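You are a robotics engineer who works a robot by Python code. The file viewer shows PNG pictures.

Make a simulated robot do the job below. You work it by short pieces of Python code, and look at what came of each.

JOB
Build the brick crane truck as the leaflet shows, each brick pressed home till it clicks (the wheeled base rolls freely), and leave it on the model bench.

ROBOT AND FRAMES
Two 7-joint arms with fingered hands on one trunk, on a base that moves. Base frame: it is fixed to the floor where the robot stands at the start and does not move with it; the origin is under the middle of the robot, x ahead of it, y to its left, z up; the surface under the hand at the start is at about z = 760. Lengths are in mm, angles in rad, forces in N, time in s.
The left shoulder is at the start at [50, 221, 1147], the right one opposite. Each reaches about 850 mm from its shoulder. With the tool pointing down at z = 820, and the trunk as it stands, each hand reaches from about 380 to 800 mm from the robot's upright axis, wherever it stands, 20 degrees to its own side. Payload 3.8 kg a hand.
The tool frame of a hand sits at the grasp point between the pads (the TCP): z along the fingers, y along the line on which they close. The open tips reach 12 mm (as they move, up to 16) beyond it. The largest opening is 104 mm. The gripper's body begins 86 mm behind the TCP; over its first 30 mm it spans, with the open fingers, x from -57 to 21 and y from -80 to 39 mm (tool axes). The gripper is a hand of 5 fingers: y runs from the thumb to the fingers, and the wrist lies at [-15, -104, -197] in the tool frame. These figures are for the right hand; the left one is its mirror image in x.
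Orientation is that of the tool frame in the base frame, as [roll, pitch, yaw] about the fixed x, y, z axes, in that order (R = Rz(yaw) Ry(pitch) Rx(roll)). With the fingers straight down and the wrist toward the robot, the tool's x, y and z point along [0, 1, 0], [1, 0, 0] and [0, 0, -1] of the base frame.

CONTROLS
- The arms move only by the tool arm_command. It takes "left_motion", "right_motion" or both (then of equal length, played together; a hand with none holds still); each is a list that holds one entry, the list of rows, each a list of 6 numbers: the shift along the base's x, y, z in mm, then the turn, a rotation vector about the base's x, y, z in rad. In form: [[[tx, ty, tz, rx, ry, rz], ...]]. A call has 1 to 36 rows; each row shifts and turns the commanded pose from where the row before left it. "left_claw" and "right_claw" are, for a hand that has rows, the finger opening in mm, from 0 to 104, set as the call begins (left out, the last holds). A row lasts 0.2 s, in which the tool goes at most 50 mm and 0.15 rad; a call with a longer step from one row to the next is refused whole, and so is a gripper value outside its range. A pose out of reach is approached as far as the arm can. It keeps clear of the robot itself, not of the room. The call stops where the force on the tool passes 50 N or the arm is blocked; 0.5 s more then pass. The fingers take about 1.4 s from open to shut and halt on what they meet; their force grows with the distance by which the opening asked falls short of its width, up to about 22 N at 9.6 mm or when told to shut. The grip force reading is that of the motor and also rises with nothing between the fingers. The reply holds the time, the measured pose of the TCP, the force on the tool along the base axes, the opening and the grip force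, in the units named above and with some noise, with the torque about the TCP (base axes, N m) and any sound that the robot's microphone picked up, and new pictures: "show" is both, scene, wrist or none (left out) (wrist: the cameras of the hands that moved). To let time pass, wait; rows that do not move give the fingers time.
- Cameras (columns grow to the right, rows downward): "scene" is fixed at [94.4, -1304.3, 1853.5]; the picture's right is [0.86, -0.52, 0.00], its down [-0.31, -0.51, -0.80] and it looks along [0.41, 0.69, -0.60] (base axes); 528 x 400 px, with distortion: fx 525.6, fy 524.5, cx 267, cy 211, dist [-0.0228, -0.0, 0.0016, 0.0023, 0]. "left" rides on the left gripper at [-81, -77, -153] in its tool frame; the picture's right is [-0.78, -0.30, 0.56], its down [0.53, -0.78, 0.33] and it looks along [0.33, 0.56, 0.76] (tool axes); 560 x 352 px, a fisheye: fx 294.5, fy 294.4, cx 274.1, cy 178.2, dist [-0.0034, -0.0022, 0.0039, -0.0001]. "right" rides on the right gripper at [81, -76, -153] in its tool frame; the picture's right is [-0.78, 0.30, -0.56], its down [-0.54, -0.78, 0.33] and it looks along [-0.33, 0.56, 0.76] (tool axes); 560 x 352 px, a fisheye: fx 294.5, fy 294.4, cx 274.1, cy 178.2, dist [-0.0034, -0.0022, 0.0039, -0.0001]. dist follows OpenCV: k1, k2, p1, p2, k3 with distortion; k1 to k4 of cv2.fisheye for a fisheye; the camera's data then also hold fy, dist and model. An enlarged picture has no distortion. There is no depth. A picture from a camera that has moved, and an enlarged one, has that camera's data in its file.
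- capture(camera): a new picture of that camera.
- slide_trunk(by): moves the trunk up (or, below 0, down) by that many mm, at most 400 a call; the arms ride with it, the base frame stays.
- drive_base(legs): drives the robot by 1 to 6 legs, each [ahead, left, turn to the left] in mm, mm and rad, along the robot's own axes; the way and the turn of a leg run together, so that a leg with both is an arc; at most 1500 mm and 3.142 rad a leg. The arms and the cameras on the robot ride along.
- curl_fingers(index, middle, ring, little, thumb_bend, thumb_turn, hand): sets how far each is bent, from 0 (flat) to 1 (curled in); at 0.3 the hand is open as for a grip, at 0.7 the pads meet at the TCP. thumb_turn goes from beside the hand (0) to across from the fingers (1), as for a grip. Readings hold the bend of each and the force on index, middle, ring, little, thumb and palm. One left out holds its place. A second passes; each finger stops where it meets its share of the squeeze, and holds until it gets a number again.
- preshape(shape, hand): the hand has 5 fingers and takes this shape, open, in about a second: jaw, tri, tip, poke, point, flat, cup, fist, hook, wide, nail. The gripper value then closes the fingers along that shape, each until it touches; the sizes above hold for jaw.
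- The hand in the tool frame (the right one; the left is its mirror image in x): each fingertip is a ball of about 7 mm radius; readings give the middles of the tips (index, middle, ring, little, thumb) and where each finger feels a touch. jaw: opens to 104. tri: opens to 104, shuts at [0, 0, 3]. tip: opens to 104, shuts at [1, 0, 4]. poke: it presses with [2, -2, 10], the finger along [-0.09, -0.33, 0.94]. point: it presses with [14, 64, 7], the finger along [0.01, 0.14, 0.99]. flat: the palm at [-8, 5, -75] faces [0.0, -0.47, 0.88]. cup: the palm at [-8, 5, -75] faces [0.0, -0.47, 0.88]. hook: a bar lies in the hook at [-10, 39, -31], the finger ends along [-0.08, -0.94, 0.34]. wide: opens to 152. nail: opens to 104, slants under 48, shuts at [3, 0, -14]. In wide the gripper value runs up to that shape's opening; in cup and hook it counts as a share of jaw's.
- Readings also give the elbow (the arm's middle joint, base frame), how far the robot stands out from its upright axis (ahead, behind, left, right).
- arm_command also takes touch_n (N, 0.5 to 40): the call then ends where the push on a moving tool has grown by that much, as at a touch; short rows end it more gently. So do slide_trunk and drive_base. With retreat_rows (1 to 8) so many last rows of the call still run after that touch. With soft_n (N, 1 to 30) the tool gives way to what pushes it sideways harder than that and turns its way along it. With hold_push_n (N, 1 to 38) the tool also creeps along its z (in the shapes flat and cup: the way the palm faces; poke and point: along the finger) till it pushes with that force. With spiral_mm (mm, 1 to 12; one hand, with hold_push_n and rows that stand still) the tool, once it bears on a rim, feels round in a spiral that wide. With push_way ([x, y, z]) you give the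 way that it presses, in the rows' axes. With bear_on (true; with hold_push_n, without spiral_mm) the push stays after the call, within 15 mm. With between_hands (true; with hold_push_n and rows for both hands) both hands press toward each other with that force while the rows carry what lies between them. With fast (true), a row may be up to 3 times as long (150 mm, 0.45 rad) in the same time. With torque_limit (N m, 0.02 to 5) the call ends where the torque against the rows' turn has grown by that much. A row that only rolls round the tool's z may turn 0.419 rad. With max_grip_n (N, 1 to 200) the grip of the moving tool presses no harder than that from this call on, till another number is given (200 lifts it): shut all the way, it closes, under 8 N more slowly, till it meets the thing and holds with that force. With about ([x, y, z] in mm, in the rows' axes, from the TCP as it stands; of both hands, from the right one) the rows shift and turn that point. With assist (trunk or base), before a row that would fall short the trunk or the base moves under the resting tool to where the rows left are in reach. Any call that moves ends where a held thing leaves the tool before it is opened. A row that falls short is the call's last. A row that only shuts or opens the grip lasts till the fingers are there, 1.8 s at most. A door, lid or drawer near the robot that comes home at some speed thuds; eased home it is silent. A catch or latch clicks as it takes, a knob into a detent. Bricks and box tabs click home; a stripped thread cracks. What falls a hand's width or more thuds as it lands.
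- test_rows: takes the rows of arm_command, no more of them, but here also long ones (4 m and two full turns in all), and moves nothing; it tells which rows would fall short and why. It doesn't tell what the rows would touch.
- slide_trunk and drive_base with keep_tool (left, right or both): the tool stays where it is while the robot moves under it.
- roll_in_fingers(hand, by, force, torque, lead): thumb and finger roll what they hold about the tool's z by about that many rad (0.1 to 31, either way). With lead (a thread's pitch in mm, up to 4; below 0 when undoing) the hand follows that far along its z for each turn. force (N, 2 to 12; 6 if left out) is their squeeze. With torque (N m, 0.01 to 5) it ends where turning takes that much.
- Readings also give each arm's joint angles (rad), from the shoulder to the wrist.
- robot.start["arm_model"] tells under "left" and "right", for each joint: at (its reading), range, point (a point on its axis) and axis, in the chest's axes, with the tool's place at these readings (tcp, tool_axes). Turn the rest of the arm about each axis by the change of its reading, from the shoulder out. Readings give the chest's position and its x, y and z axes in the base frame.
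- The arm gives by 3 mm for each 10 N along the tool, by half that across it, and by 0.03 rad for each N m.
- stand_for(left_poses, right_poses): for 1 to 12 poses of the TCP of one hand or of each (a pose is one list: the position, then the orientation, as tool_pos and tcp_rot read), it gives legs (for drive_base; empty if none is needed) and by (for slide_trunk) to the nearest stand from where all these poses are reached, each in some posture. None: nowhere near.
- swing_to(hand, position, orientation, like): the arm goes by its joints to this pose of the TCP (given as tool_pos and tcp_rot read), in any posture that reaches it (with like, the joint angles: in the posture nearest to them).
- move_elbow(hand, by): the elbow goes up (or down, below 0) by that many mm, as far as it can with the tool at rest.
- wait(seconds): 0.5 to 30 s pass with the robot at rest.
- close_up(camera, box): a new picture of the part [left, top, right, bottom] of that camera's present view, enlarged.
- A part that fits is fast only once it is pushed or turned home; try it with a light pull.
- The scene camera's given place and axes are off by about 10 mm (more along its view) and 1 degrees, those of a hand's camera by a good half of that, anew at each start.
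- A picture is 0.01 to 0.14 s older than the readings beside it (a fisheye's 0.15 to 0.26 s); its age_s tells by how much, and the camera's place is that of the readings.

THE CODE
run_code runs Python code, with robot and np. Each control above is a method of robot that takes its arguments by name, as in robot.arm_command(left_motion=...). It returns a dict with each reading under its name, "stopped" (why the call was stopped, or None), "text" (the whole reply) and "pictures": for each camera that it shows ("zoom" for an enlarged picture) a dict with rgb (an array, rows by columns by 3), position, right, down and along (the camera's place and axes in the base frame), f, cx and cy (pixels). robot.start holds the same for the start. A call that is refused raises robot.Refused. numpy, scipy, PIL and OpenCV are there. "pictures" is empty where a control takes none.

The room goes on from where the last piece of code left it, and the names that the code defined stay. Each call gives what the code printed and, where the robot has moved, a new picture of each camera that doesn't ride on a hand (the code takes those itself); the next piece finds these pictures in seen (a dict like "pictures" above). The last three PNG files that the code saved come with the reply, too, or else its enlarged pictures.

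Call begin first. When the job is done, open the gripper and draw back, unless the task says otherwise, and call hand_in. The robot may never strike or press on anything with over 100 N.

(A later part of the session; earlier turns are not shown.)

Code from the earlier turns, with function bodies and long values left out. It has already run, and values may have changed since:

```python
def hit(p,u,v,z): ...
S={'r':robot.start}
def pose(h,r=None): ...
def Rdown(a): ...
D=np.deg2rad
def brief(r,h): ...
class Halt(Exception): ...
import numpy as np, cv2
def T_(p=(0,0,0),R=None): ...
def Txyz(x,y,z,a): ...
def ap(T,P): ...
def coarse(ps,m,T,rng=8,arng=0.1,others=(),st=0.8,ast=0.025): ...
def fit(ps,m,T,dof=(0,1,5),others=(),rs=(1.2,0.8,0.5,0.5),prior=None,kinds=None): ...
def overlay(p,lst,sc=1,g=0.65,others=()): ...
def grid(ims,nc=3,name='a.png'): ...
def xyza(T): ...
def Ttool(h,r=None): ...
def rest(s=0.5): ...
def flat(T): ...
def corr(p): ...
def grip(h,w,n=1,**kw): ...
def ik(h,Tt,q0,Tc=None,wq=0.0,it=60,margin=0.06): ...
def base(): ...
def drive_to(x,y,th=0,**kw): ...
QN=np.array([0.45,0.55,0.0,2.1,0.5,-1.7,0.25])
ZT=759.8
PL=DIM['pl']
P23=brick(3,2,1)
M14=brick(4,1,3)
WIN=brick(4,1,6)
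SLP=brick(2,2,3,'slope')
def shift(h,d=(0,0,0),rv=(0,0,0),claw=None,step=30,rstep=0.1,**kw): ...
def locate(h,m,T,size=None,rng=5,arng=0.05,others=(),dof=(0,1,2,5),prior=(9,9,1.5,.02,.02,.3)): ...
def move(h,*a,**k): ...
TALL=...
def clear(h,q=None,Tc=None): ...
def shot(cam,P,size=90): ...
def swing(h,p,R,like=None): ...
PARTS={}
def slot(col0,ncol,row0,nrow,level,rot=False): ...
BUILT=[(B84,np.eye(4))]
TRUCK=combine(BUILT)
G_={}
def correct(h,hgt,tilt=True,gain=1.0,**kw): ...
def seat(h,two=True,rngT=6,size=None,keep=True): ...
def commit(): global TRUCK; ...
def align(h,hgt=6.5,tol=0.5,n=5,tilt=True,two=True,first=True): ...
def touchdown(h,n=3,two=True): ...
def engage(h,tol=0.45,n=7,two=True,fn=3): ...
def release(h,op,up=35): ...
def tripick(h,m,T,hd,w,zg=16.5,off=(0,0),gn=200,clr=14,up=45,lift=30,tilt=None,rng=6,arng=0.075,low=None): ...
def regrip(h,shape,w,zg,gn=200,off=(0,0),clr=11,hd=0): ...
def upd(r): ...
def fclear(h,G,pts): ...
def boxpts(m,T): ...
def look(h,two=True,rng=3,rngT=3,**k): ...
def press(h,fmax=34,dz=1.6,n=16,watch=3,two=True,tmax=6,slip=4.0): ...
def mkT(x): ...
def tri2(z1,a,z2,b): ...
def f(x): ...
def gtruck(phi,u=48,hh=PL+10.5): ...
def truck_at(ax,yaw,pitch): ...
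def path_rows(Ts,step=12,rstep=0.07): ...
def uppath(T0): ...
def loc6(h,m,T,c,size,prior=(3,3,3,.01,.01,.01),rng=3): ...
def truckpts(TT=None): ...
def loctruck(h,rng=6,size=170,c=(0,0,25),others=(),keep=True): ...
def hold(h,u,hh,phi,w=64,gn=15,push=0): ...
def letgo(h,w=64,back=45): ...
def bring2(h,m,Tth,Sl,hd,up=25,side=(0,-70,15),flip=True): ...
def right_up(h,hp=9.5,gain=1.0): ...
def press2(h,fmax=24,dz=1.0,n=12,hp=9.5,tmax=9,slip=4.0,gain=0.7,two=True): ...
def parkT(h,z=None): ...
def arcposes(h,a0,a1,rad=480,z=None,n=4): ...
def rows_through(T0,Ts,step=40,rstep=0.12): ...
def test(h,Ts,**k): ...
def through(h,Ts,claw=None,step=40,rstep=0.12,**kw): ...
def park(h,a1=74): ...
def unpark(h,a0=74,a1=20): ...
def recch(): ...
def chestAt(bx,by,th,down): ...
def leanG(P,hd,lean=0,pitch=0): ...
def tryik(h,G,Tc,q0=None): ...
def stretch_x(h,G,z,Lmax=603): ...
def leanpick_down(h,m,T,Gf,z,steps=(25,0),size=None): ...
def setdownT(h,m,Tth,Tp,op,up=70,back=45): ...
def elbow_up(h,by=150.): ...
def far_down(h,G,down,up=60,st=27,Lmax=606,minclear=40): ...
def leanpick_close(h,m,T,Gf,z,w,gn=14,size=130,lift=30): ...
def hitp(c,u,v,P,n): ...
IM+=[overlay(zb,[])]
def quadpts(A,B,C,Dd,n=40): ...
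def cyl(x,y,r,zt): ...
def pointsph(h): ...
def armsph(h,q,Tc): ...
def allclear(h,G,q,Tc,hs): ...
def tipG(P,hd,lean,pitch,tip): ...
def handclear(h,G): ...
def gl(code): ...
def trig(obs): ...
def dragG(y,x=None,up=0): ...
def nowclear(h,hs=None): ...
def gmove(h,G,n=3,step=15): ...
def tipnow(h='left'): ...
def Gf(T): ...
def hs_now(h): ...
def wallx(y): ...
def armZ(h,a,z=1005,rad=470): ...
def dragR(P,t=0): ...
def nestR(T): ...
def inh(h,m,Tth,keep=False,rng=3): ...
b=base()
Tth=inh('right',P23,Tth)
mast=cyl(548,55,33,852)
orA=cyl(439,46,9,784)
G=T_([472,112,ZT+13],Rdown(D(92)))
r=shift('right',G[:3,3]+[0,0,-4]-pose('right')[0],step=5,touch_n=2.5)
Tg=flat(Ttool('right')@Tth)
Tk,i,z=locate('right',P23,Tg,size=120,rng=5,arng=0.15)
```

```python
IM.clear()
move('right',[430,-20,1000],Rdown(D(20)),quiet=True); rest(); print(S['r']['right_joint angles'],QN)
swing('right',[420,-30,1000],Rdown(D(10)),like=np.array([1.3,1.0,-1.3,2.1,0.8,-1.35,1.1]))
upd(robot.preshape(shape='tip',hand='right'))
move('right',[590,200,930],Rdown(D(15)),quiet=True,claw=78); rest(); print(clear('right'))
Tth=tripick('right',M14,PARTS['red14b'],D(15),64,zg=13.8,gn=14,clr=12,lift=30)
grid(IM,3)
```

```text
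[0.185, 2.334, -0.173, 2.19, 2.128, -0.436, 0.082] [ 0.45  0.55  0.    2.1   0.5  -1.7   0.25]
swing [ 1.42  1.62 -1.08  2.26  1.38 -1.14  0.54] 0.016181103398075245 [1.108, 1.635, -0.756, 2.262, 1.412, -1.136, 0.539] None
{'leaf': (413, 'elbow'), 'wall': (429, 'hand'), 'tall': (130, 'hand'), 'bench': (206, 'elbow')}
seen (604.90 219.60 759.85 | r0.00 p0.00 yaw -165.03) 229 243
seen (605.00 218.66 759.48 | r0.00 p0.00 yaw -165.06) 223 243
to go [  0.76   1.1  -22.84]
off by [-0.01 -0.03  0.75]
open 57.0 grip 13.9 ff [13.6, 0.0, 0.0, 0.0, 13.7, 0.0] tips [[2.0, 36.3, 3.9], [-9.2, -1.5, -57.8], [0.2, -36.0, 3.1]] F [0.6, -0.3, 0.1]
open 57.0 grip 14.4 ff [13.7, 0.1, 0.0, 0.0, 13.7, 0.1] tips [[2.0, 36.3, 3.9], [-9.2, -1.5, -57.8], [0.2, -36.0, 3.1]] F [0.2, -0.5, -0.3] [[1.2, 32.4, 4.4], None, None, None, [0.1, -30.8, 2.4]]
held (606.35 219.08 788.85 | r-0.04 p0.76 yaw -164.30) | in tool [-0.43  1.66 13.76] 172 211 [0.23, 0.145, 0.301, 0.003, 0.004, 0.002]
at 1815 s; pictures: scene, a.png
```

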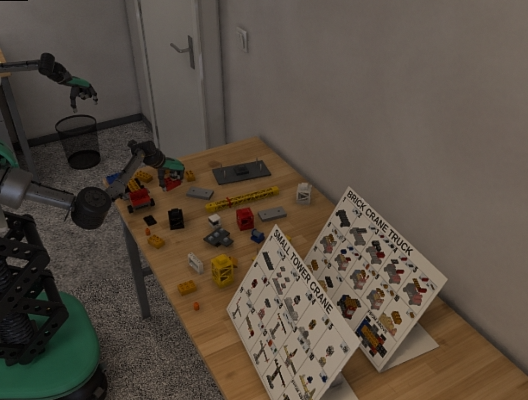

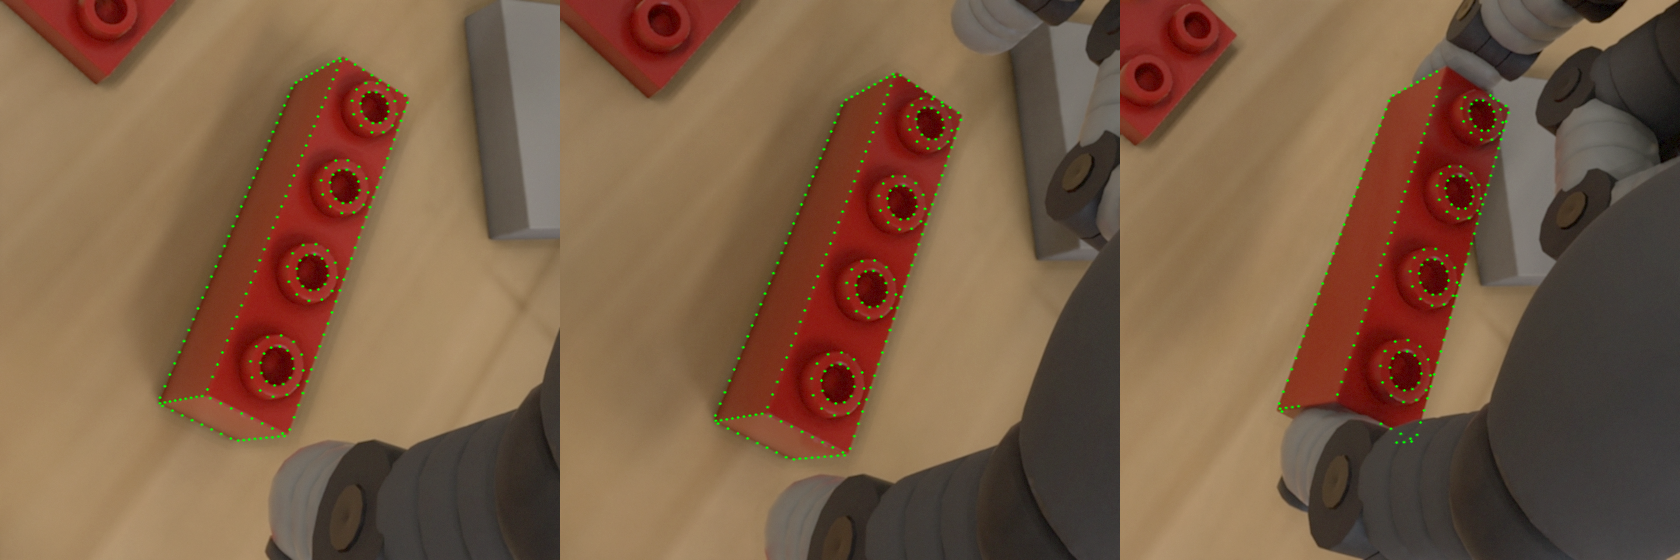

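```python
IM.clear()
shift('right',[0,0,110]); move('right',[480,90,930],Rdown(0),quiet=True)
upd(robot.preshape(shape='tri',hand='left'))
move('left',[450,430,940],Rdown(0),quiet=True); rest(); print(S['r']['left_joint angles'],S['r']['left_elbow'])
hold('left',-48,PL+13,D(-35)); IM.clear()
Tth=inh('right',M14,Tth)
bring2('right',M14,Tth,slot(6,1,0,4,6,True),0)
e=look('right',rngT=4); grid(IM,2)
```

```text
[1.079, 0.913, -0.864, 2.239, 0.782, -1.618, 1.023] [190.2, 712.7, 1030.4]
truck (472.22 243.37 784.97 | r0.00 p0.00 yaw -90.61) 1421 1788
truck (471.73 244.29 784.52 | r0.00 p0.00 yaw -90.69) 1372 1764
truck (472.14 243.32 785.78 | r0.00 p0.00 yaw -90.54) 1361 1772
open 56.9 grip 15.6 ff [7.1, 8.0, 0.0, 0.0, 15.1, 0.1] tips [[-8.6, 34.8, 2.3], [8.4, 34.7, 3.8], [0.3, -37.8, 3.1]] F [-0.2, -0.1, -0.5]
truck (472.27 243.60 785.80 | r0.00 p0.00 yaw -90.66) 1330 1685
in tool [-0.8   1.56 13.46] deg [-179.6   -0.2  -90.2] 187 212 [13.4, 0.0, 0.1, 0.0, 13.5, 0.0] 57.4
[right] t=1839.7 p=[471.6 210.  867.5] rpy=[-3.141, -0.004, 1.557] F=[-0.2, 0.1, 0.7] open=57.4 grip=14.0
{'leaf': (400, 'elbow'), 'wall': (550, 'hand'), 'tall': (49, 'hand'), 'bench': (181, 'wrist')} [1.093, 0.653, -1.121, 2.059, 0.534, -1.587, 1.18]
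err u,v,h [-4.35  0.72 24.8 ] deg [ 0.11 -0.27 -0.29] | truck (473.27 244.21 785.32 | r-0.06 p0.06 yaw -90.54) r0:741/873 r1:164/194 l0:926/1122 l1:145/204
at 1840 s; pictures: scene, a.png
```

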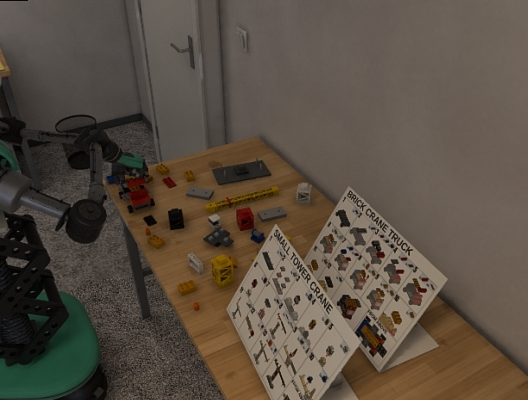

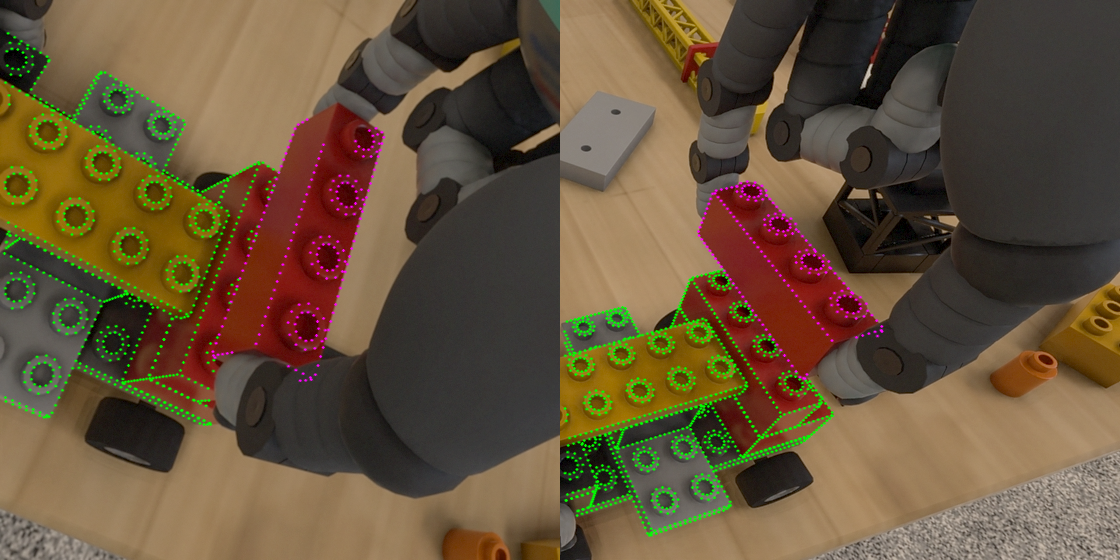

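```python
IM.clear()
def showlast():
    IM.clear()
    for p in G_['ps']: IM.append(overlay(p,[(TRUCK,G_['TTraw']),(G_['m'],G_['TH'])]))
    grid(IM,2)
e=align('right'); e=touchdown('right'); ok=engage('right'); print(ok)
if ok:
    grip('right',0,max_grip_n=200); rest(0.8); e=look('right',rng=0,rngT=2,keep=False)
    if max(abs(e[0]),abs(e[1]))<0.6: print(press2('right',dz=1.1,n=14))
showlast()
```

```text
err u,v,h [-4.31  0.63 24.76] deg [ 0.1  -0.25 -0.29] | truck (473.34 244.17 785.20 | r-0.07 p0.07 yaw -90.55) r0:735/873 r1:162/194 l0:928/1127 l1:147/204
err u,v,h [ 0.25 -0.27 11.44] deg [-0.27 -0.21 -0.01] | truck (470.96 243.98 785.88 | r-0.09 p0.04 yaw -90.52) r0:689/828 r1:158/195 l0:812/1020 l1:159/209
err u,v,h [ 0.52 -0.08  6.52] deg [-0.12  0.14 -0.05] | truck (473.13 245.03 785.79 | r-0.11 p0.01 yaw -90.51) r0:693/825 r1:165/200 l0:785/964 l1:162/215
err u,v,h [0.72 0.65 6.71] deg [ 0.36 -0.05 -0.04] | truck (472.38 244.19 784.85 | r-0.07 p0.03 yaw -90.53) r0:687/825 r1:166/199 l0:789/982 l1:160/209
err u,v,h [ 0.36 -0.46  6.26] deg [-0.4  -0.23 -0.02] | truck (472.52 244.39 785.84 | r-0.07 p0.02 yaw -90.49) r0:698/825 r1:159/194 l0:786/972 l1:161/211
[right] t=1848.2 p=[472.  204.7 846.1] rpy=[-3.136, -0.007, 1.561] F=[-0.3, 0.0, 0.2] open=57.4 grip=13.8 STOP:stopped in row None
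err u,v,h [0.36 0.15 3.19] deg [-0.19 -1.12  0.06] | truck (471.33 243.51 784.61 | r-0.11 p0.04 yaw -90.27) r0:690/828 r1:162/195 l0:795/975 l1:167/208
[-0.73, -0.59, 1.17]
True
err u,v,h [0.29 0.13 3.25] deg [-0.3  -1.24  0.17] | truck (471.26 243.32 784.58 | r-0.10 p0.06 yaw -90.17) r0:702/831 r1:165/195 l0:775/966 l1:163/207
[472.0, 204.3, 845.7] [0.34, 0.22, 2.7] [22.7, 0.1, 0.0, 0.0, 21.9, 0.0] None None
err u,v,h [0.29 0.07 3.21] deg [-0.19 -1.77  0.12] | truck (470.86 244.85 784.07 | r-0.12 p-0.01 yaw -90.21) r0:702/829 r1:165/195 l0:780/960 l1:165/209
   in tool [-0.98  1.14 12.54]
[472.2, 204.4, 845.4] [-0.33, 0.35, 4.52] [22.1, 0.0, 0.0, 0.1, 22.1, 0.1] None None
err u,v,h [0.28 0.05 3.16] deg [-0.19 -2.09  0.01] | truck (470.80 244.70 784.18 | r-0.12 p0.02 yaw -90.18) r0:697/842 r1:164/197 l0:784/971 l1:172/211
   in tool [-0.85  0.98 12.29]
[472.1, 204.6, 844.9] [-0.41, 0.1, 7.86] [22.1, 0.1, 0.0, 0.0, 22.3, 0.1] None None
err u,v,h [0.36 0.15 2.78] deg [-0.   -2.56  0.03] | truck (472.58 244.01 785.16 | r-0.11 p0.06 yaw -90.14) r0:693/836 r1:161/196 l0:792/969 l1:169/211
   in tool [-1.    1.09 12.18]
[472.5, 205.4, 844.0] [1.0, -0.14, 9.06] [22.7, 0.0, 0.1, 0.0, 21.7, 0.0] None None
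err u,v,h [0.38 0.22 2.62] deg [ 0.11 -2.96  0.09] | truck (472.49 244.07 785.11 | r-0.09 p0.06 yaw -90.11) r0:683/810 r1:165/199 l0:794/969 l1:176/212
   in tool [-1.1   1.28 12.09]
[472.6, 205.3, 843.9] [-0.37, 0.31, 9.72] [22.3, 0.0, 0.0, 0.1, 22.3, 0.0] None None
err u,v,h [0.4  0.2  2.59] deg [ 0.08 -2.99  0.05] | truck (472.50 243.94 785.21 | r-0.09 p0.14 yaw -90.05) r0:673/810 r1:163/197 l0:799/969 l1:175/211
   in tool [-1.08  1.16 12.03]
[472.6, 205.2, 843.7] [-0.3, 0.23, 11.28] [22.0, 0.0, 0.1, 0.0, 22.6, 0.0] None None
err u,v,h [0.44 0.25 2.45] deg [ 0.13 -3.21  0.03] | truck (471.90 244.25 786.04 | r-0.11 p0.18 yaw -90.00) r0:679/810 r1:168/197 l0:807/972 l1:173/210
   in tool [-1.15  1.11 11.94]
[471.8, 204.8, 843.3] [-1.07, 0.07, 10.44] [21.9, 0.0, 0.0, 0.1, 22.5, 0.0] None None
err u,v,h [0.61 0.29 0.95] deg [ 0.21 -2.85  0.07] | truck (472.35 244.84 783.82 | r-0.11 p0.24 yaw -90.02) r0:681/816 r1:173/205 l0:806/966 l1:171/212
   in tool [-1.2   1.25 12.08]
[471.3, 203.1, 843.2] [0.61, 1.11, 11.08] [22.4, 0.0, 0.0, 0.0, 22.0, 0.0] None None
err u,v,h [-0.59 -0.42  1.04] deg [-0.42  1.39 -0.39] | truck (471.85 243.61 785.04 | r-0.14 p0.33 yaw -89.99) r0:686/830 r1:160/206 l0:791/971 l1:147/207
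   in tool [ 0.7   0.58 11.23]
  NOTE ['heard: click']
[470.9, 204.3, 841.6] [-0.07, 0.69, 12.73] [21.8, 0.1, 0.0, 0.0, 22.6, 0.0] click None
True
at 1863 s; pictures: scene, a.png
```

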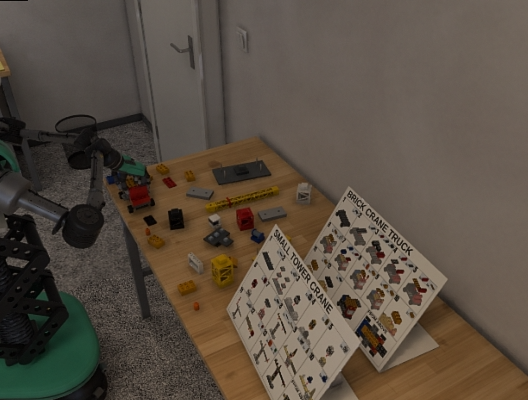

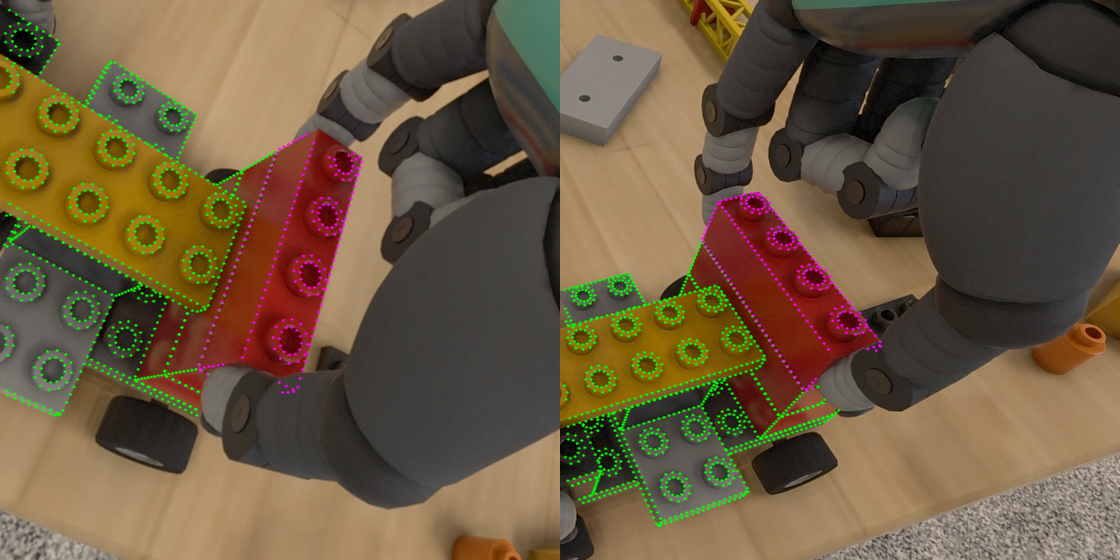

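```python
IM.clear()
release('right',75); e=seat('right')
if abs(e[2])<0.6: commit()
print(len(BUILT)); TALL[-1]=(471,244,72,856)
shift('right',[0,-40,50])
move('right',[450,-160,930],Rdown(D(-10)),quiet=True); rest(); print(clear('right'))
Tw,i,z=locate('right',WIN,PARTS['win'],size=130,rng=8); print(xyza(Tw),i['inl'],i['nvis']); IM.append(overlay(z,[(WIN,Tw)])); zw1=z
zw=shot('right',[535,-235,800],260); IM.append(overlay(zw,[]))
grid(IM,2)
```

```text
seat u,v,h [-0.2  -0.18  0.16] deg [-0.12  0.5  -0.2 ] | truck (471.20 245.31 785.14 | r-0.07 p0.09 yaw -90.36) r0:758/932 r1:200/243 l0:810/1016 l1:177/234
9
{'leaf': (243, 'hand'), 'wall': (575, 'hand'), 'tall': (132, 'hand'), 'bench': (241, 'wrist')}
(507.69 -184.54 759.81 | r0.00 p0.00 yaw 96.36) 258 270
at 1875 s; pictures: scene, a.png
```

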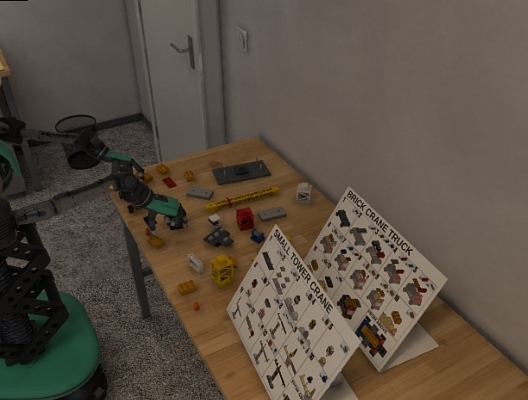

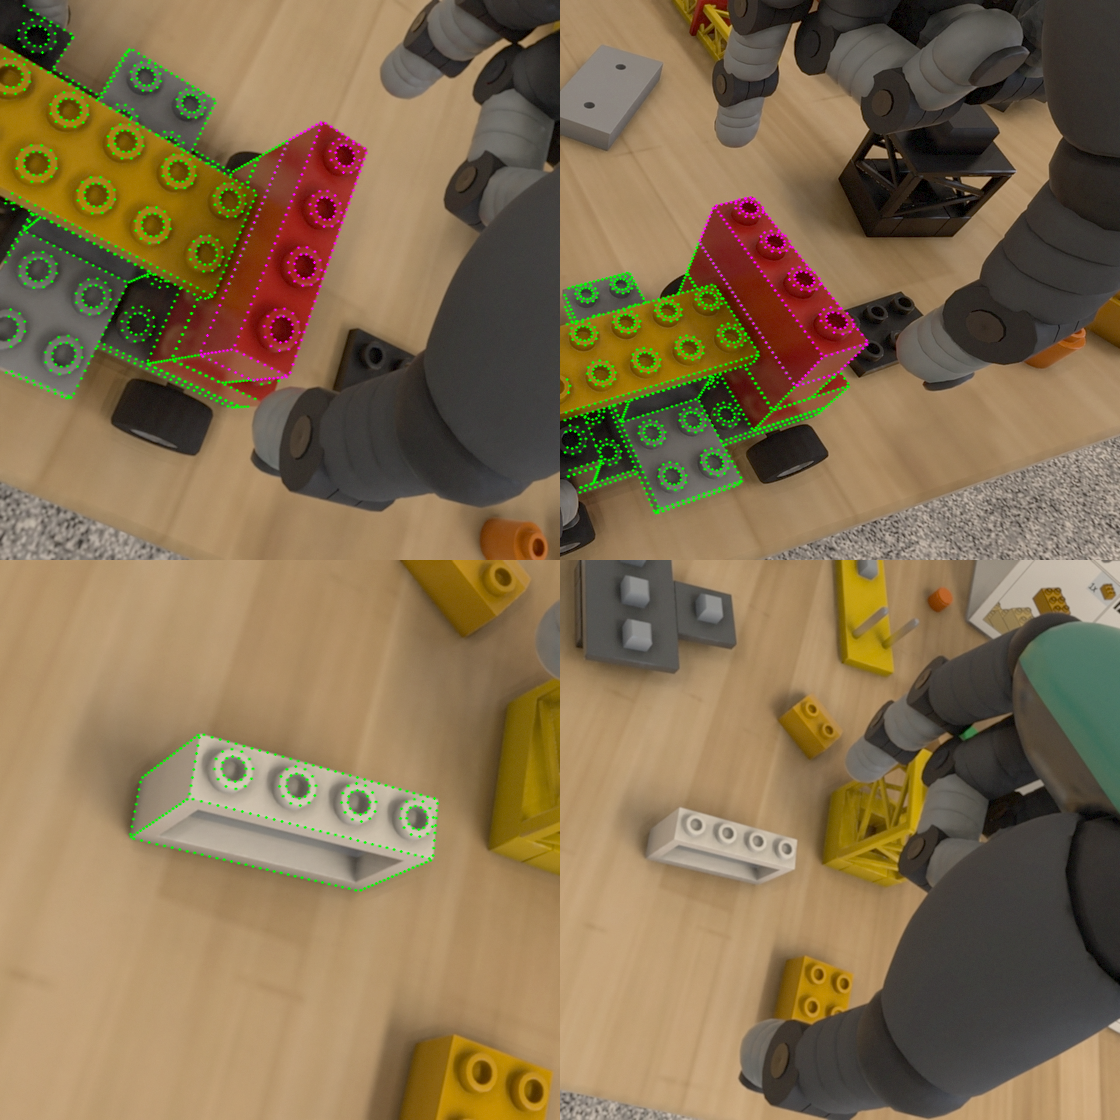

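```python
IM.clear()
PARTS['win']=Tw
G=T_([520,-170,960],Rdown(D(-75))); print(test('right',[G])); 
G2=T_([520,-230,960],Rdown(D(-45)))
move('right',G[:3,3],G[:3,:3],quiet=True); rest(); print(clear('right'),S['r']['right_joint angles'])
zm1=shot('right',[560,-260,810],200); IM.append(overlay(zm1,[]))
zw2=shot('right',ap(Tw,[0,0,20]),110); IM.append(overlay(zw2,[])); print(zw2['position'])
zs=shot('scene',[545,-235,800],200); IM.append(overlay(zs,[]))
grid(IM,3)
```

```text
(10, 'every row is in reach')
{'leaf': (227, 'hand'), 'wall': (469, 'hand'), 'tall': (148, 'hand'), 'bench': (275, 'elbow')} [1.168, 1.037, -0.757, 1.642, 0.623, -1.946, 1.52]
[ 578.3  -73.6 1116.2]
at 1878 s; pictures: scene, a.png
```

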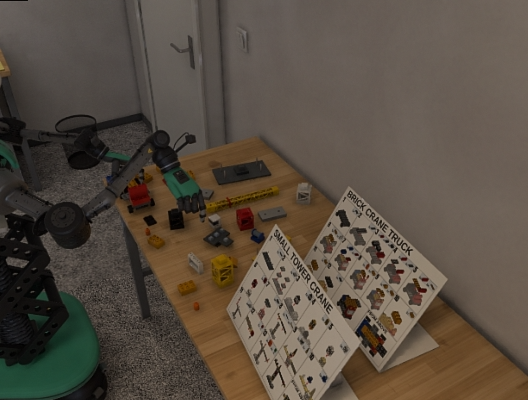

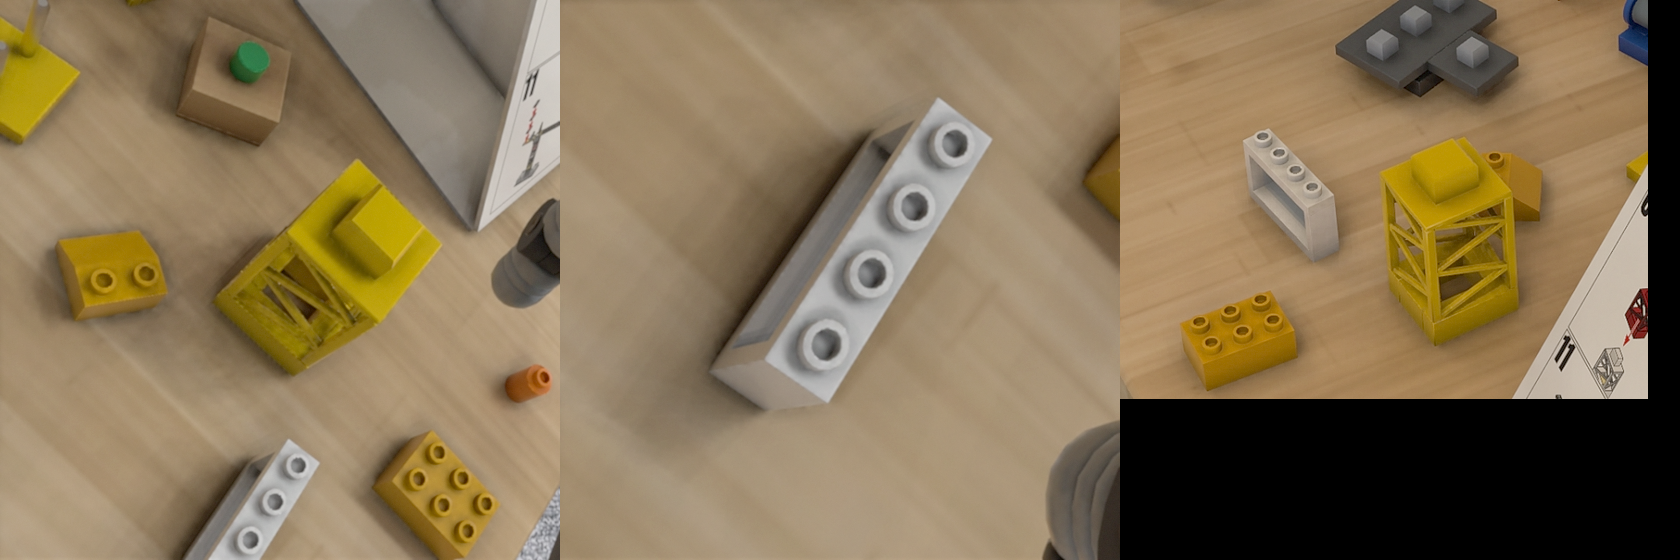

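```python
IM.clear()
c_=corr(zm1); B1=hit(c_,217,300,ZT); B2=hit(c_,292,375,ZT); print(B1,B2,np.linalg.norm(B2-B1))
best=min(np.arange(ZT+40,ZT+110,0.5),key=lambda zz:np.linalg.norm((hit(c_,290,228,zz)-B1)[:2])+np.linalg.norm((hit(c_,376,323,zz)-B2)[:2])); TC=np.array([hit(c_,u,v,best) for u,v in [(290,228),(376,323),(441,244),(358,160)]]); print(best,TC)
ctr=TC.mean(0); ymast=np.vstack([quadpts(TC[i],TC[(i+1)%4],[*TC[(i+1)%4][:2],ZT],[*TC[i][:2],ZT],14) for i in range(4)]+[quadpts(*TC,12),quadpts(*(ctr+(TC-ctr)*0.52+[0,0,16]),8)])
print(np.ptp(SLP['P'],axis=0),SLP['H'],SLP['P'][SLP['P'][:,2]>SLP['H']+1].mean(0))
A_=hit(c_,103,281,ZT+23.3);B_=hit(c_,146,272,ZT+23.3); Ce=hit(c_,95,234,ZT+4); print(A_,B_,Ce)
sm=SLP['P'][SLP['P'][:,2]>SLP['H']+1].mean(0); mid=(A_+B_)/2; dn=np.cross(B_-A_,[0,0,1]); dn/=np.linalg.norm(dn)
if dn[:2]@(Ce-mid)[:2]<0: dn=-dn
ang=np.arctan2(-dn[1],-dn[0])-np.arctan2(sm[1],sm[0]); Ts_=Txyz(*(mid+dn*8)[:2],ZT,ang)
Ts_,_=coarse([zm1],SLP,Ts_,rng=4,arng=0.15); Ts_,i=fit([zm1],SLP,Ts_,dof=(0,1,2,5),rs=(1.5,1,0.7,0.5),prior=(9,9,1.5,.02,.02,.3)); print(xyza(Ts_),i['inl'],i['nvis']); PARTS['slope']=Ts_
IM.append(overlay(zm1,[(SLP,Ts_),(WIN,Tw)])); grid(IM,1)
print('H',WIN['H'],np.ptp(WIN['P'],axis=0))
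for hd in (-83.6,96.4):
  for lean in (0,10,-10):
    for hz in (12,20):
        G=leanG(ap(Tw,[0,0,hz]),D(hd),D(lean)); q,e=ik('right',G,S['r']['right_joint angles']); print(hd,lean,hz,'mast',round(fclear('right',G,ymast)),'win',round(fclear('right',G,boxpts(WIN,Tw)),1),round(e),np.round(q,2))
```

```text
[ 573.89 -252.67  759.8 ] [ 528.5  -252.18  759.8 ] 45.39034193862678
837.3 [[ 575.11 -254.04  837.3 ]
 [ 528.74 -251.9   837.3 ]
 [ 529.55 -300.22  837.3 ]
 [ 576.16 -298.67  837.3 ]]
[31.41 31.41 23.29] 19.05267 [ 7.98  0.   23.29]
[ 607.76 -213.97  783.1 ] [ 600.13 -228.46  783.1 ] [ 625.6  -233.94  763.8 ]
(610.82 -225.61 759.47 | r0.00 p0.00 yaw 148.57) 132 180
H 38.10534 [63.31 15.45 42.34]
-83.6 0 12 mast 10 win -2.6 0 [ 0.87  0.97 -0.85  1.49  0.51 -1.66  1.82]
-83.6 0 20 mast 10 win 4.3 0 [ 0.88  0.98 -0.84  1.5   0.52 -1.68  1.81]
-83.6 10 12 mast 16 win -0.2 0 [ 0.75  1.08 -0.8   1.63  0.49 -1.53  1.99]
-83.6 10 20 mast 16 win 4.3 0 [ 0.76  1.08 -0.8   1.64  0.5  -1.54  1.98]
-83.6 -10 12 mast 6 win -1.8 0 [ 0.98  0.87 -0.9   1.31  0.51 -1.77  1.67]
-83.6 -10 20 mast 6 win 4.3 0 [ 0.99  0.87 -0.9   1.32  0.51 -1.79  1.66]
96.4 0 12 mast 5 win -2.6 4 [ 1.37  0.63 -0.92  0.12  1.62 -1.73 -2.24]
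96.4 0 20 mast 5 win 4.3 2 [ 1.36  0.67 -0.93  0.19  1.64 -1.74 -2.2 ]
96.4 10 12 mast 0 win -0.2 29 [ 1.27  0.71 -0.79  0.39  1.47 -1.84 -2.  ]
96.4 10 20 mast 2 win 4.3 28 [ 1.29  0.71 -0.78  0.39  1.47 -1.85 -1.99]
96.4 -10 12 mast 8 win -1.8 0 [ 1.11  0.92 -0.88  0.69  1.86 -1.56 -2.12]
96.4 -10 20 mast 8 win 4.3 0 [ 1.11  0.94 -0.87  0.72  1.86 -1.57 -2.1 ]
at 1878 s; pictures: a.png
```

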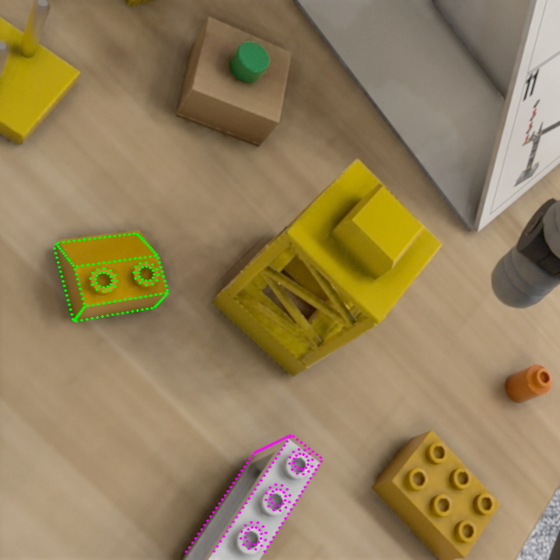

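```python
IM.clear()
TALL[0]=(552,-276,33,853)
Tth=tripick('right',WIN,Tw,D(-83.6),64,zg=23.7,gn=14,clr=10,up=75,lift=75,low=32)
grid(IM,3)
```

```text
seen (508.84 -183.64 759.42 | r0.00 p0.00 yaw 96.39) 259 270
seen (508.09 -182.65 759.54 | r0.00 p0.00 yaw 96.54) 236 267
to go [ -1.19  -1.61 -32.06]
off by [ 0.8  -1.66 -0.1 ]
open 57.3 grip 14.4 ff [14.0, 0.1, 0.0, 0.0, 14.1, 0.0] tips [[1.5, 35.5, 4.6], [-8.6, -1.7, -57.6], [0.3, -37.0, 3.5]] F [0.0, 0.8, 0.1]
open 56.7 grip 14.0 ff [13.5, 0.0, 0.0, 0.0, 13.5, 0.0] tips [[0.5, 35.6, 4.0], [-8.9, -1.7, -58.8], [0.6, -36.0, 2.4]] F [-0.7, -0.2, -0.2] [[-0.3, 31.8, 3.1], None, None, None, [1.1, -31.9, 3.2]]
held (507.19 -185.83 834.00 | r0.10 p0.47 yaw 94.74) | in tool [ 1.4   0.33 24.11] 168 226 [0.142, 0.101, 0.211, 0.002, 0.002, 0.002]
at 1889 s; pictures: scene, a.png
```

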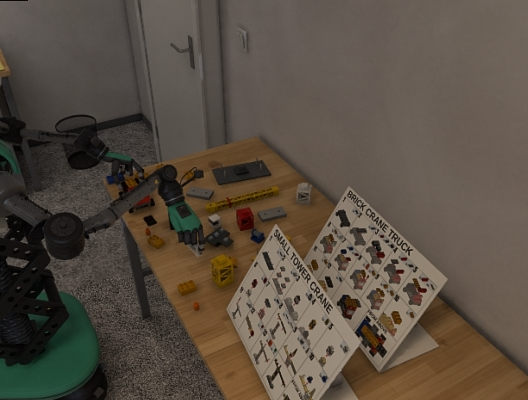

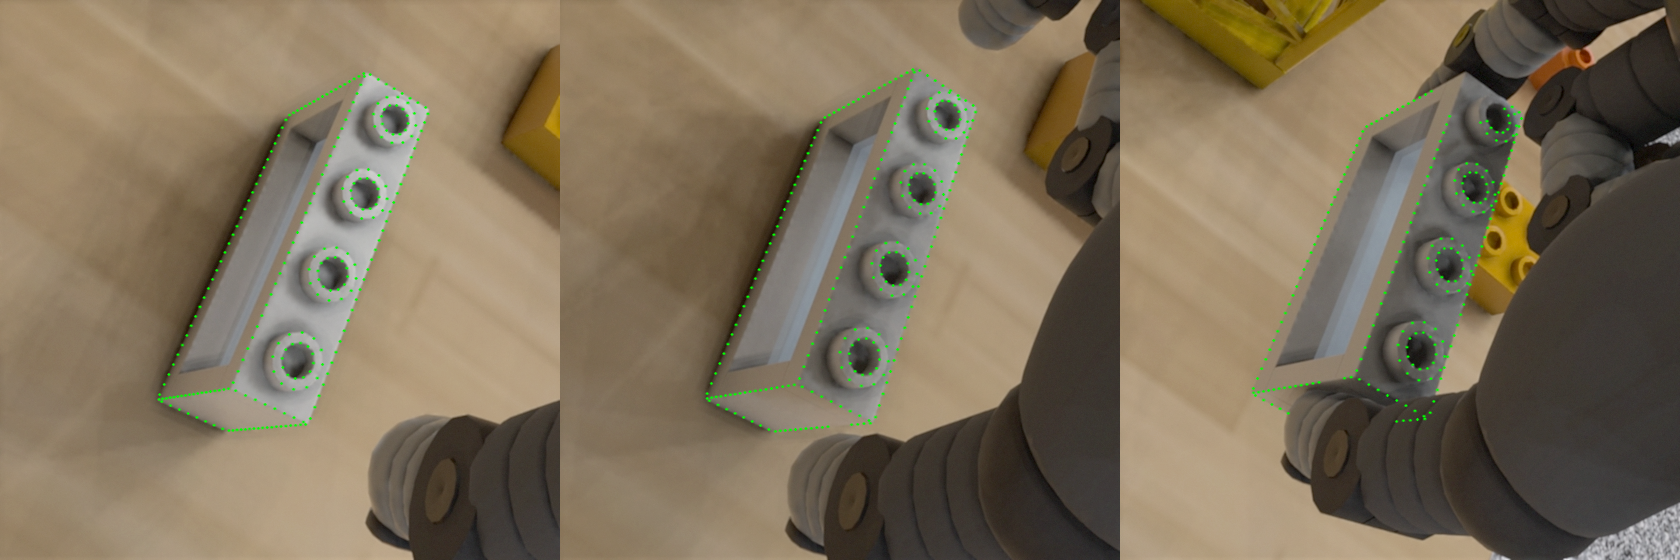

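```python
IM.clear()
shift('right',[0,0,70]); move('right',[460,20,935],Rdown(D(-20)),quiet=True,step=30)
Tth=inh('right',WIN,Tth)
SW=slot(7,1,0,4,3,True)
bring2('right',WIN,Tth,T_([8,0,0])@SW,0,up=22,side=(0,-45,35))
e=look('right',rngT=4)
zs=shot('scene',ap(G_['TT'],[55,0,60]),200); IM.append(overlay(zs,[]))
grid(IM,3)
```

```text
in tool [ 0.28  0.07 23.58] deg [-179.2    0.2  -90.1] 179 225 [13.5, 0.1, 0.0, 0.0, 13.5, 0.0] 56.7
[right] t=1899.7 p=[472.2 179.4 857.4] rpy=[-3.142, -0.005, 1.561] F=[-0.6, 0.2, 0.6] open=56.7 grip=13.7
{'leaf': (397, 'elbow'), 'wall': (551, 'hand'), 'tall': (24, 'hand'), 'bench': (170, 'wrist')} [1.019, 0.744, -1.063, 2.094, 0.534, -1.527, 1.133]
err u,v,h [ 0.44 -0.08 22.27] deg [ 0.19 -0.37 -0.58] | truck (471.83 244.21 784.15 | r-0.11 p0.10 yaw -90.41) r0:717/920 r1:176/218 l0:743/945 l1:147/183
at 1900 s; pictures: scene, a.png
```

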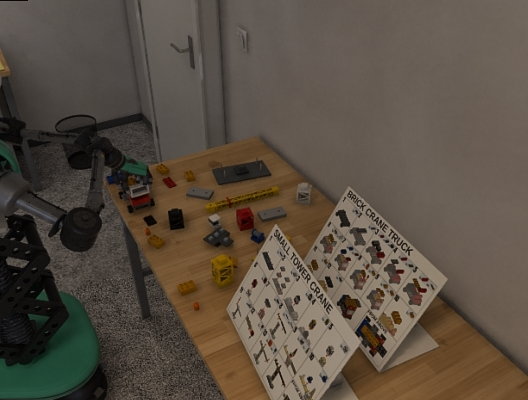

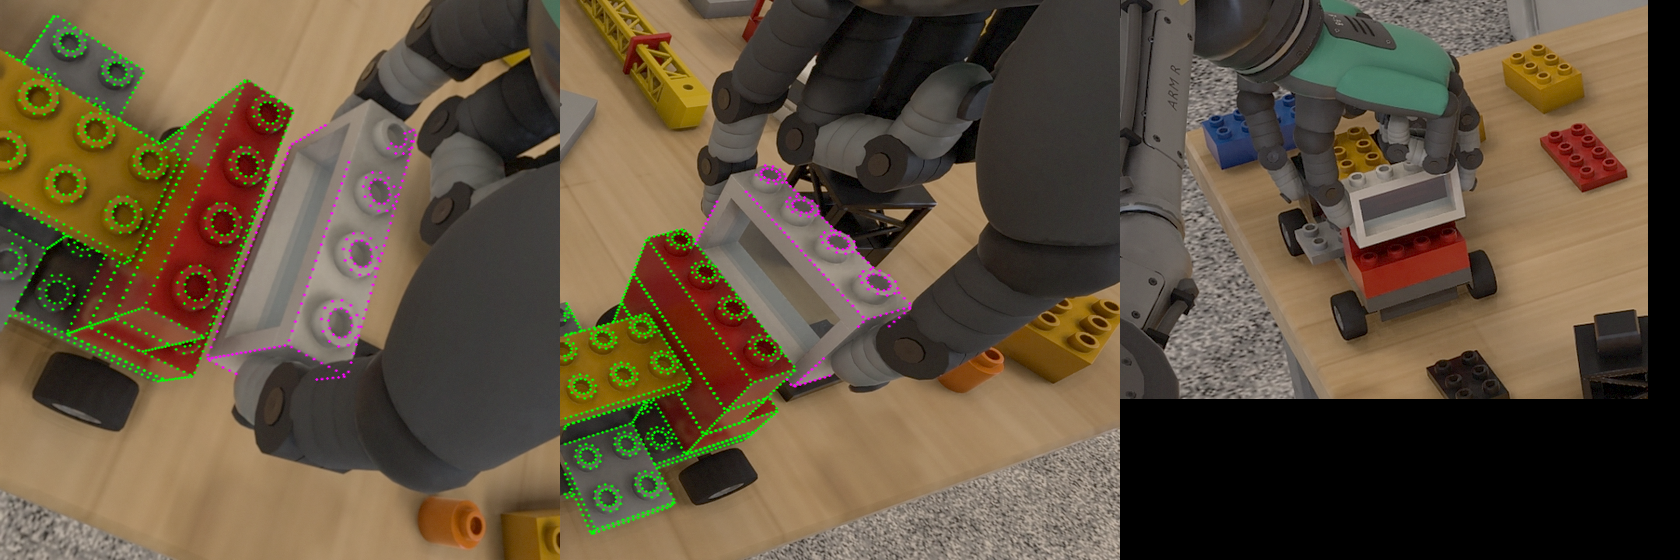

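```python
IM.clear()
def setslot(du): G_['slot']=T_([du,0,0])@G_['slot']
setslot(-5); e=look('right',keep=False,rng=2,rngT=2); correct('right',8); e=look('right',keep=False,rng=2,rngT=2)
setslot(-3); print(G_['slot'][:3,3])
e=align('right',hgt=6.5,first=False,tol=0.45); print(S['r']['right_mean force'] if 'right_mean force' in S['r'] else None)
e=touchdown('right'); ok=engage('right'); print(ok)
showlast()
```

```text
err u,v,h [ 5.25 -0.14 22.2 ] deg [ 0.18 -0.41 -0.57] | truck (471.74 244.08 784.28 | r-0.11 p0.11 yaw -90.41) r0:739/946 r1:172/217 l0:780/975 l1:151/185
err u,v,h [ 0.01 -0.06  6.07] deg [-0.18 -0.5  -0.06] | truck (470.84 244.77 785.92 | r-0.13 p0.09 yaw -90.01) r0:711/917 r1:129/178 l0:785/1024 l1:152/189
[55.83  0.   25.4 ]
err u,v,h [3.56 0.08 6.26] deg [-0.27 -0.36  1.  ] | truck (470.94 245.04 785.77 | r-0.02 p0.08 yaw -90.12) r0:740/941 r1:132/180 l0:813/1037 l1:162/195
err u,v,h [ 0.66 -0.32  7.71] deg [-0.21 -0.16 -0.04] | truck (472.31 243.67 785.40 | r0.04 p-0.00 yaw -90.12) r0:722/946 r1:125/176 l0:819/1046 l1:151/181
err u,v,h [1.39 0.95 6.78] deg [-0.3  -0.54 -0.33] | truck (472.19 243.74 785.60 | r-0.01 p0.05 yaw -90.08) r0:699/920 r1:136/171 l0:824/1042 l1:151/175
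err u,v,h [-0.16  0.35  6.41] deg [0.33 0.01 0.21] | truck (470.96 244.71 784.73 | r-0.02 p0.10 yaw -90.35) r0:708/929 r1:136/177 l0:818/1039 l1:158/182
[-0.05, -0.07, 0.06]
[right] t=1908.4 p=[470.7 188.1 837.6] rpy=[3.136, -0.03, 1.564] F=[-0.7, -0.7, 1.6] open=56.7 grip=14.2 STOP:stopped in row  None
err u,v,h [-0.14  0.03  3.37] deg [ 0.55 -0.52 -0.  ] | truck (472.48 244.49 784.68 | r0.02 p0.11 yaw -90.61) r0:708/936 r1:140/179 l0:826/1047 l1:152/187
[-0.15, 0.2, 1.12]
True
at 1909 s; pictures: scene, a.png
```

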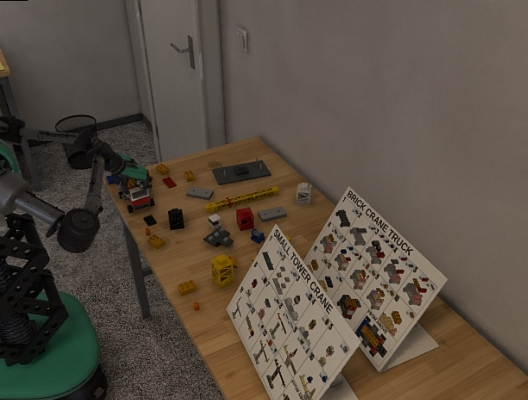

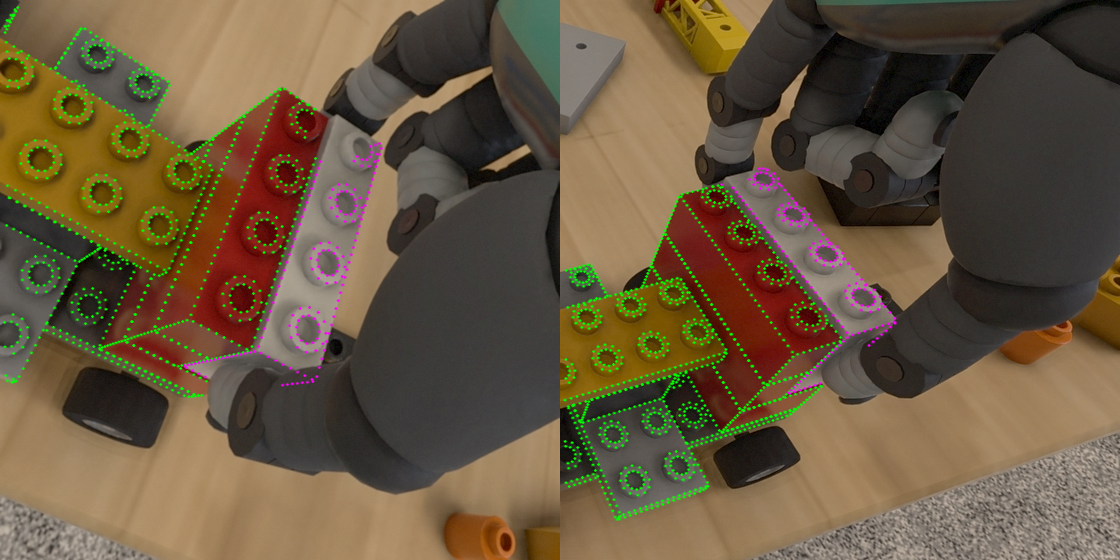

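```python
IM.clear()
grip('right',0,max_grip_n=200); rest(0.8); e=look('right',rng=0,rngT=2,keep=False)
if max(abs(e[0]),abs(e[1]))<0.6: print(press2('right',dz=1.1,n=14,hp=20,gain=0.4,fmax=22))
e=look('right',rng=0,rngT=2,keep=False); showlast()
```

```text
err u,v,h [-0.03  0.06  3.4 ] deg [ 0.59 -0.7   0.09] | truck (472.51 244.04 784.71 | r0.02 p0.21 yaw -90.57) r0:697/929 r1:136/170 l0:830/1046 l1:144/179
[471.2, 187.6, 837.6] [-1.94, -0.2, 1.15] [20.5, 0.0, 0.1, 0.1, 22.0, 0.0] None None
err u,v,h [-0.02  0.04  3.41] deg [ 0.51 -0.67  0.14] | truck (471.18 243.65 786.26 | r-0.04 p0.26 yaw -90.08) r0:705/927 r1:132/169 l0:826/1040 l1:151/182
   in tool [ 0.52 -0.18 23.44]
[472.6, 188.9, 837.2] [-0.46, -1.54, 3.24] [21.0, 0.0, 0.1, 0.0, 21.0, 0.0] None None
err u,v,h [-0.16  0.04  3.43] deg [ 0.57 -0.48  0.21] | truck (472.13 244.00 785.28 | r0.00 p0.10 yaw -90.03) r0:699/931 r1:137/179 l0:809/1038 l1:150/189
   in tool [ 0.23 -0.14 23.27]
[472.1, 188.2, 838.1] [-0.16, -1.04, 4.58] [21.9, 0.0, 0.1, 0.0, 22.1, 0.0] None None
err u,v,h [-0.12  0.06  3.4 ] deg [ 0.54 -0.54  0.13] | truck (471.17 244.62 786.06 | r-0.04 p0.20 yaw -90.08) r0:699/921 r1:130/176 l0:823/1041 l1:153/182
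   in tool [ 0.75  0.07 23.13]
[471.8, 188.3, 836.4] [-0.35, -1.97, 6.87] [21.6, 0.0, 0.0, 0.0, 22.2, 0.0] None None
err u,v,h [-0.17  0.05  3.23] deg [ 0.54 -0.52  0.06] | truck (472.55 245.48 785.83 | r0.05 p0.24 yaw -89.92) r0:711/936 r1:135/175 l0:822/1041 l1:152/191
   in tool [ 0.43 -0.15 22.93]
[472.9, 188.7, 837.2] [-0.38, -1.8, 9.4] [21.3, 0.0, 0.0, 0.1, 21.4, 0.1] None None
poor: err u,v,h [-3.4  -1.8  10.64] deg [ 1.59 -3.09  0.47] | truck (472.40 244.85 784.62 | r-0.01 p0.27 yaw -90.21) r0:685/896 r1:83/162 l0:766/992 l1:38/182
err u,v,h [-0.05  0.1   2.86] deg [ 1.01 -0.56 -0.04] | truck (472.42 244.73 784.63 | r-0.00 p0.29 yaw -90.21) r0:726/949 r1:134/171 l0:799/1039 l1:147/187
   in tool [-0.68 -0.13 22.63]
[472.9, 188.4, 837.1] [-0.36, -1.16, 9.65] [21.1, 0.1, 0.1, 0.1, 21.4, 0.1] None None
err u,v,h [-0.2   0.08  2.77] deg [ 1.09 -0.33 -0.09] | truck (470.77 245.26 784.15 | r-0.03 p0.40 yaw -90.12) r0:712/935 r1:128/169 l0:808/1038 l1:150/189
   in tool [-0.4  -0.2  22.51]
[472.0, 188.2, 833.4] [-1.54, -1.13, 9.18] [20.6, 0.0, 0.0, 0.1, 22.3, 0.1] None None
err u,v,h [ 0.25 -0.02  0.92] deg [ 0.95 -1.08 -0.02] | truck (472.88 245.47 785.59 | r-0.03 p0.48 yaw -90.04) r0:695/939 r1:126/167 l0:788/1037 l1:151/186
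   in tool [-1.02 -0.31 22.38]
[472.4, 188.2, 832.9] [-2.34, -0.97, 9.63] [20.0, 0.1, 0.0, 0.0, 22.5, 0.0] None None
err u,v,h [0.07 0.03 0.61] deg [ 0.64 -0.85 -0.02] | truck (472.11 244.93 785.74 | r-0.07 p0.51 yaw -89.98) r0:687/922 r1:127/167 l0:811/1037 l1:147/184
   in tool [-0.88 -0.59 22.28]
[471.2, 188.2, 833.4] [-0.96, -0.18, 11.28] [21.4, 0.1, 0.0, 0.0, 22.4, 0.1] None None
err u,v,h [0.16 0.06 0.47] deg [ 0.61 -0.51  0.03] | truck (472.20 244.86 785.76 | r-0.06 p0.50 yaw -90.02) r0:673/918 r1:126/167 l0:777/1036 l1:148/188
   in tool [-0.82 -0.3  22.23]
  NOTE ['heard: click']
[471.4, 188.6, 833.0] [-1.09, -0.86, 13.7] [21.2, 0.1, 0.1, 0.0, 22.3, 0.0] click None
True
err u,v,h [-0.1   0.06  0.17] deg [ 0.2   0.05 -0.04] | truck (470.53 244.17 785.59 | r-0.06 p0.54 yaw -89.97) r0:666/926 r1:133/172 l0:802/1042 l1:150/187
at 1926 s; pictures: scene, a.png
```

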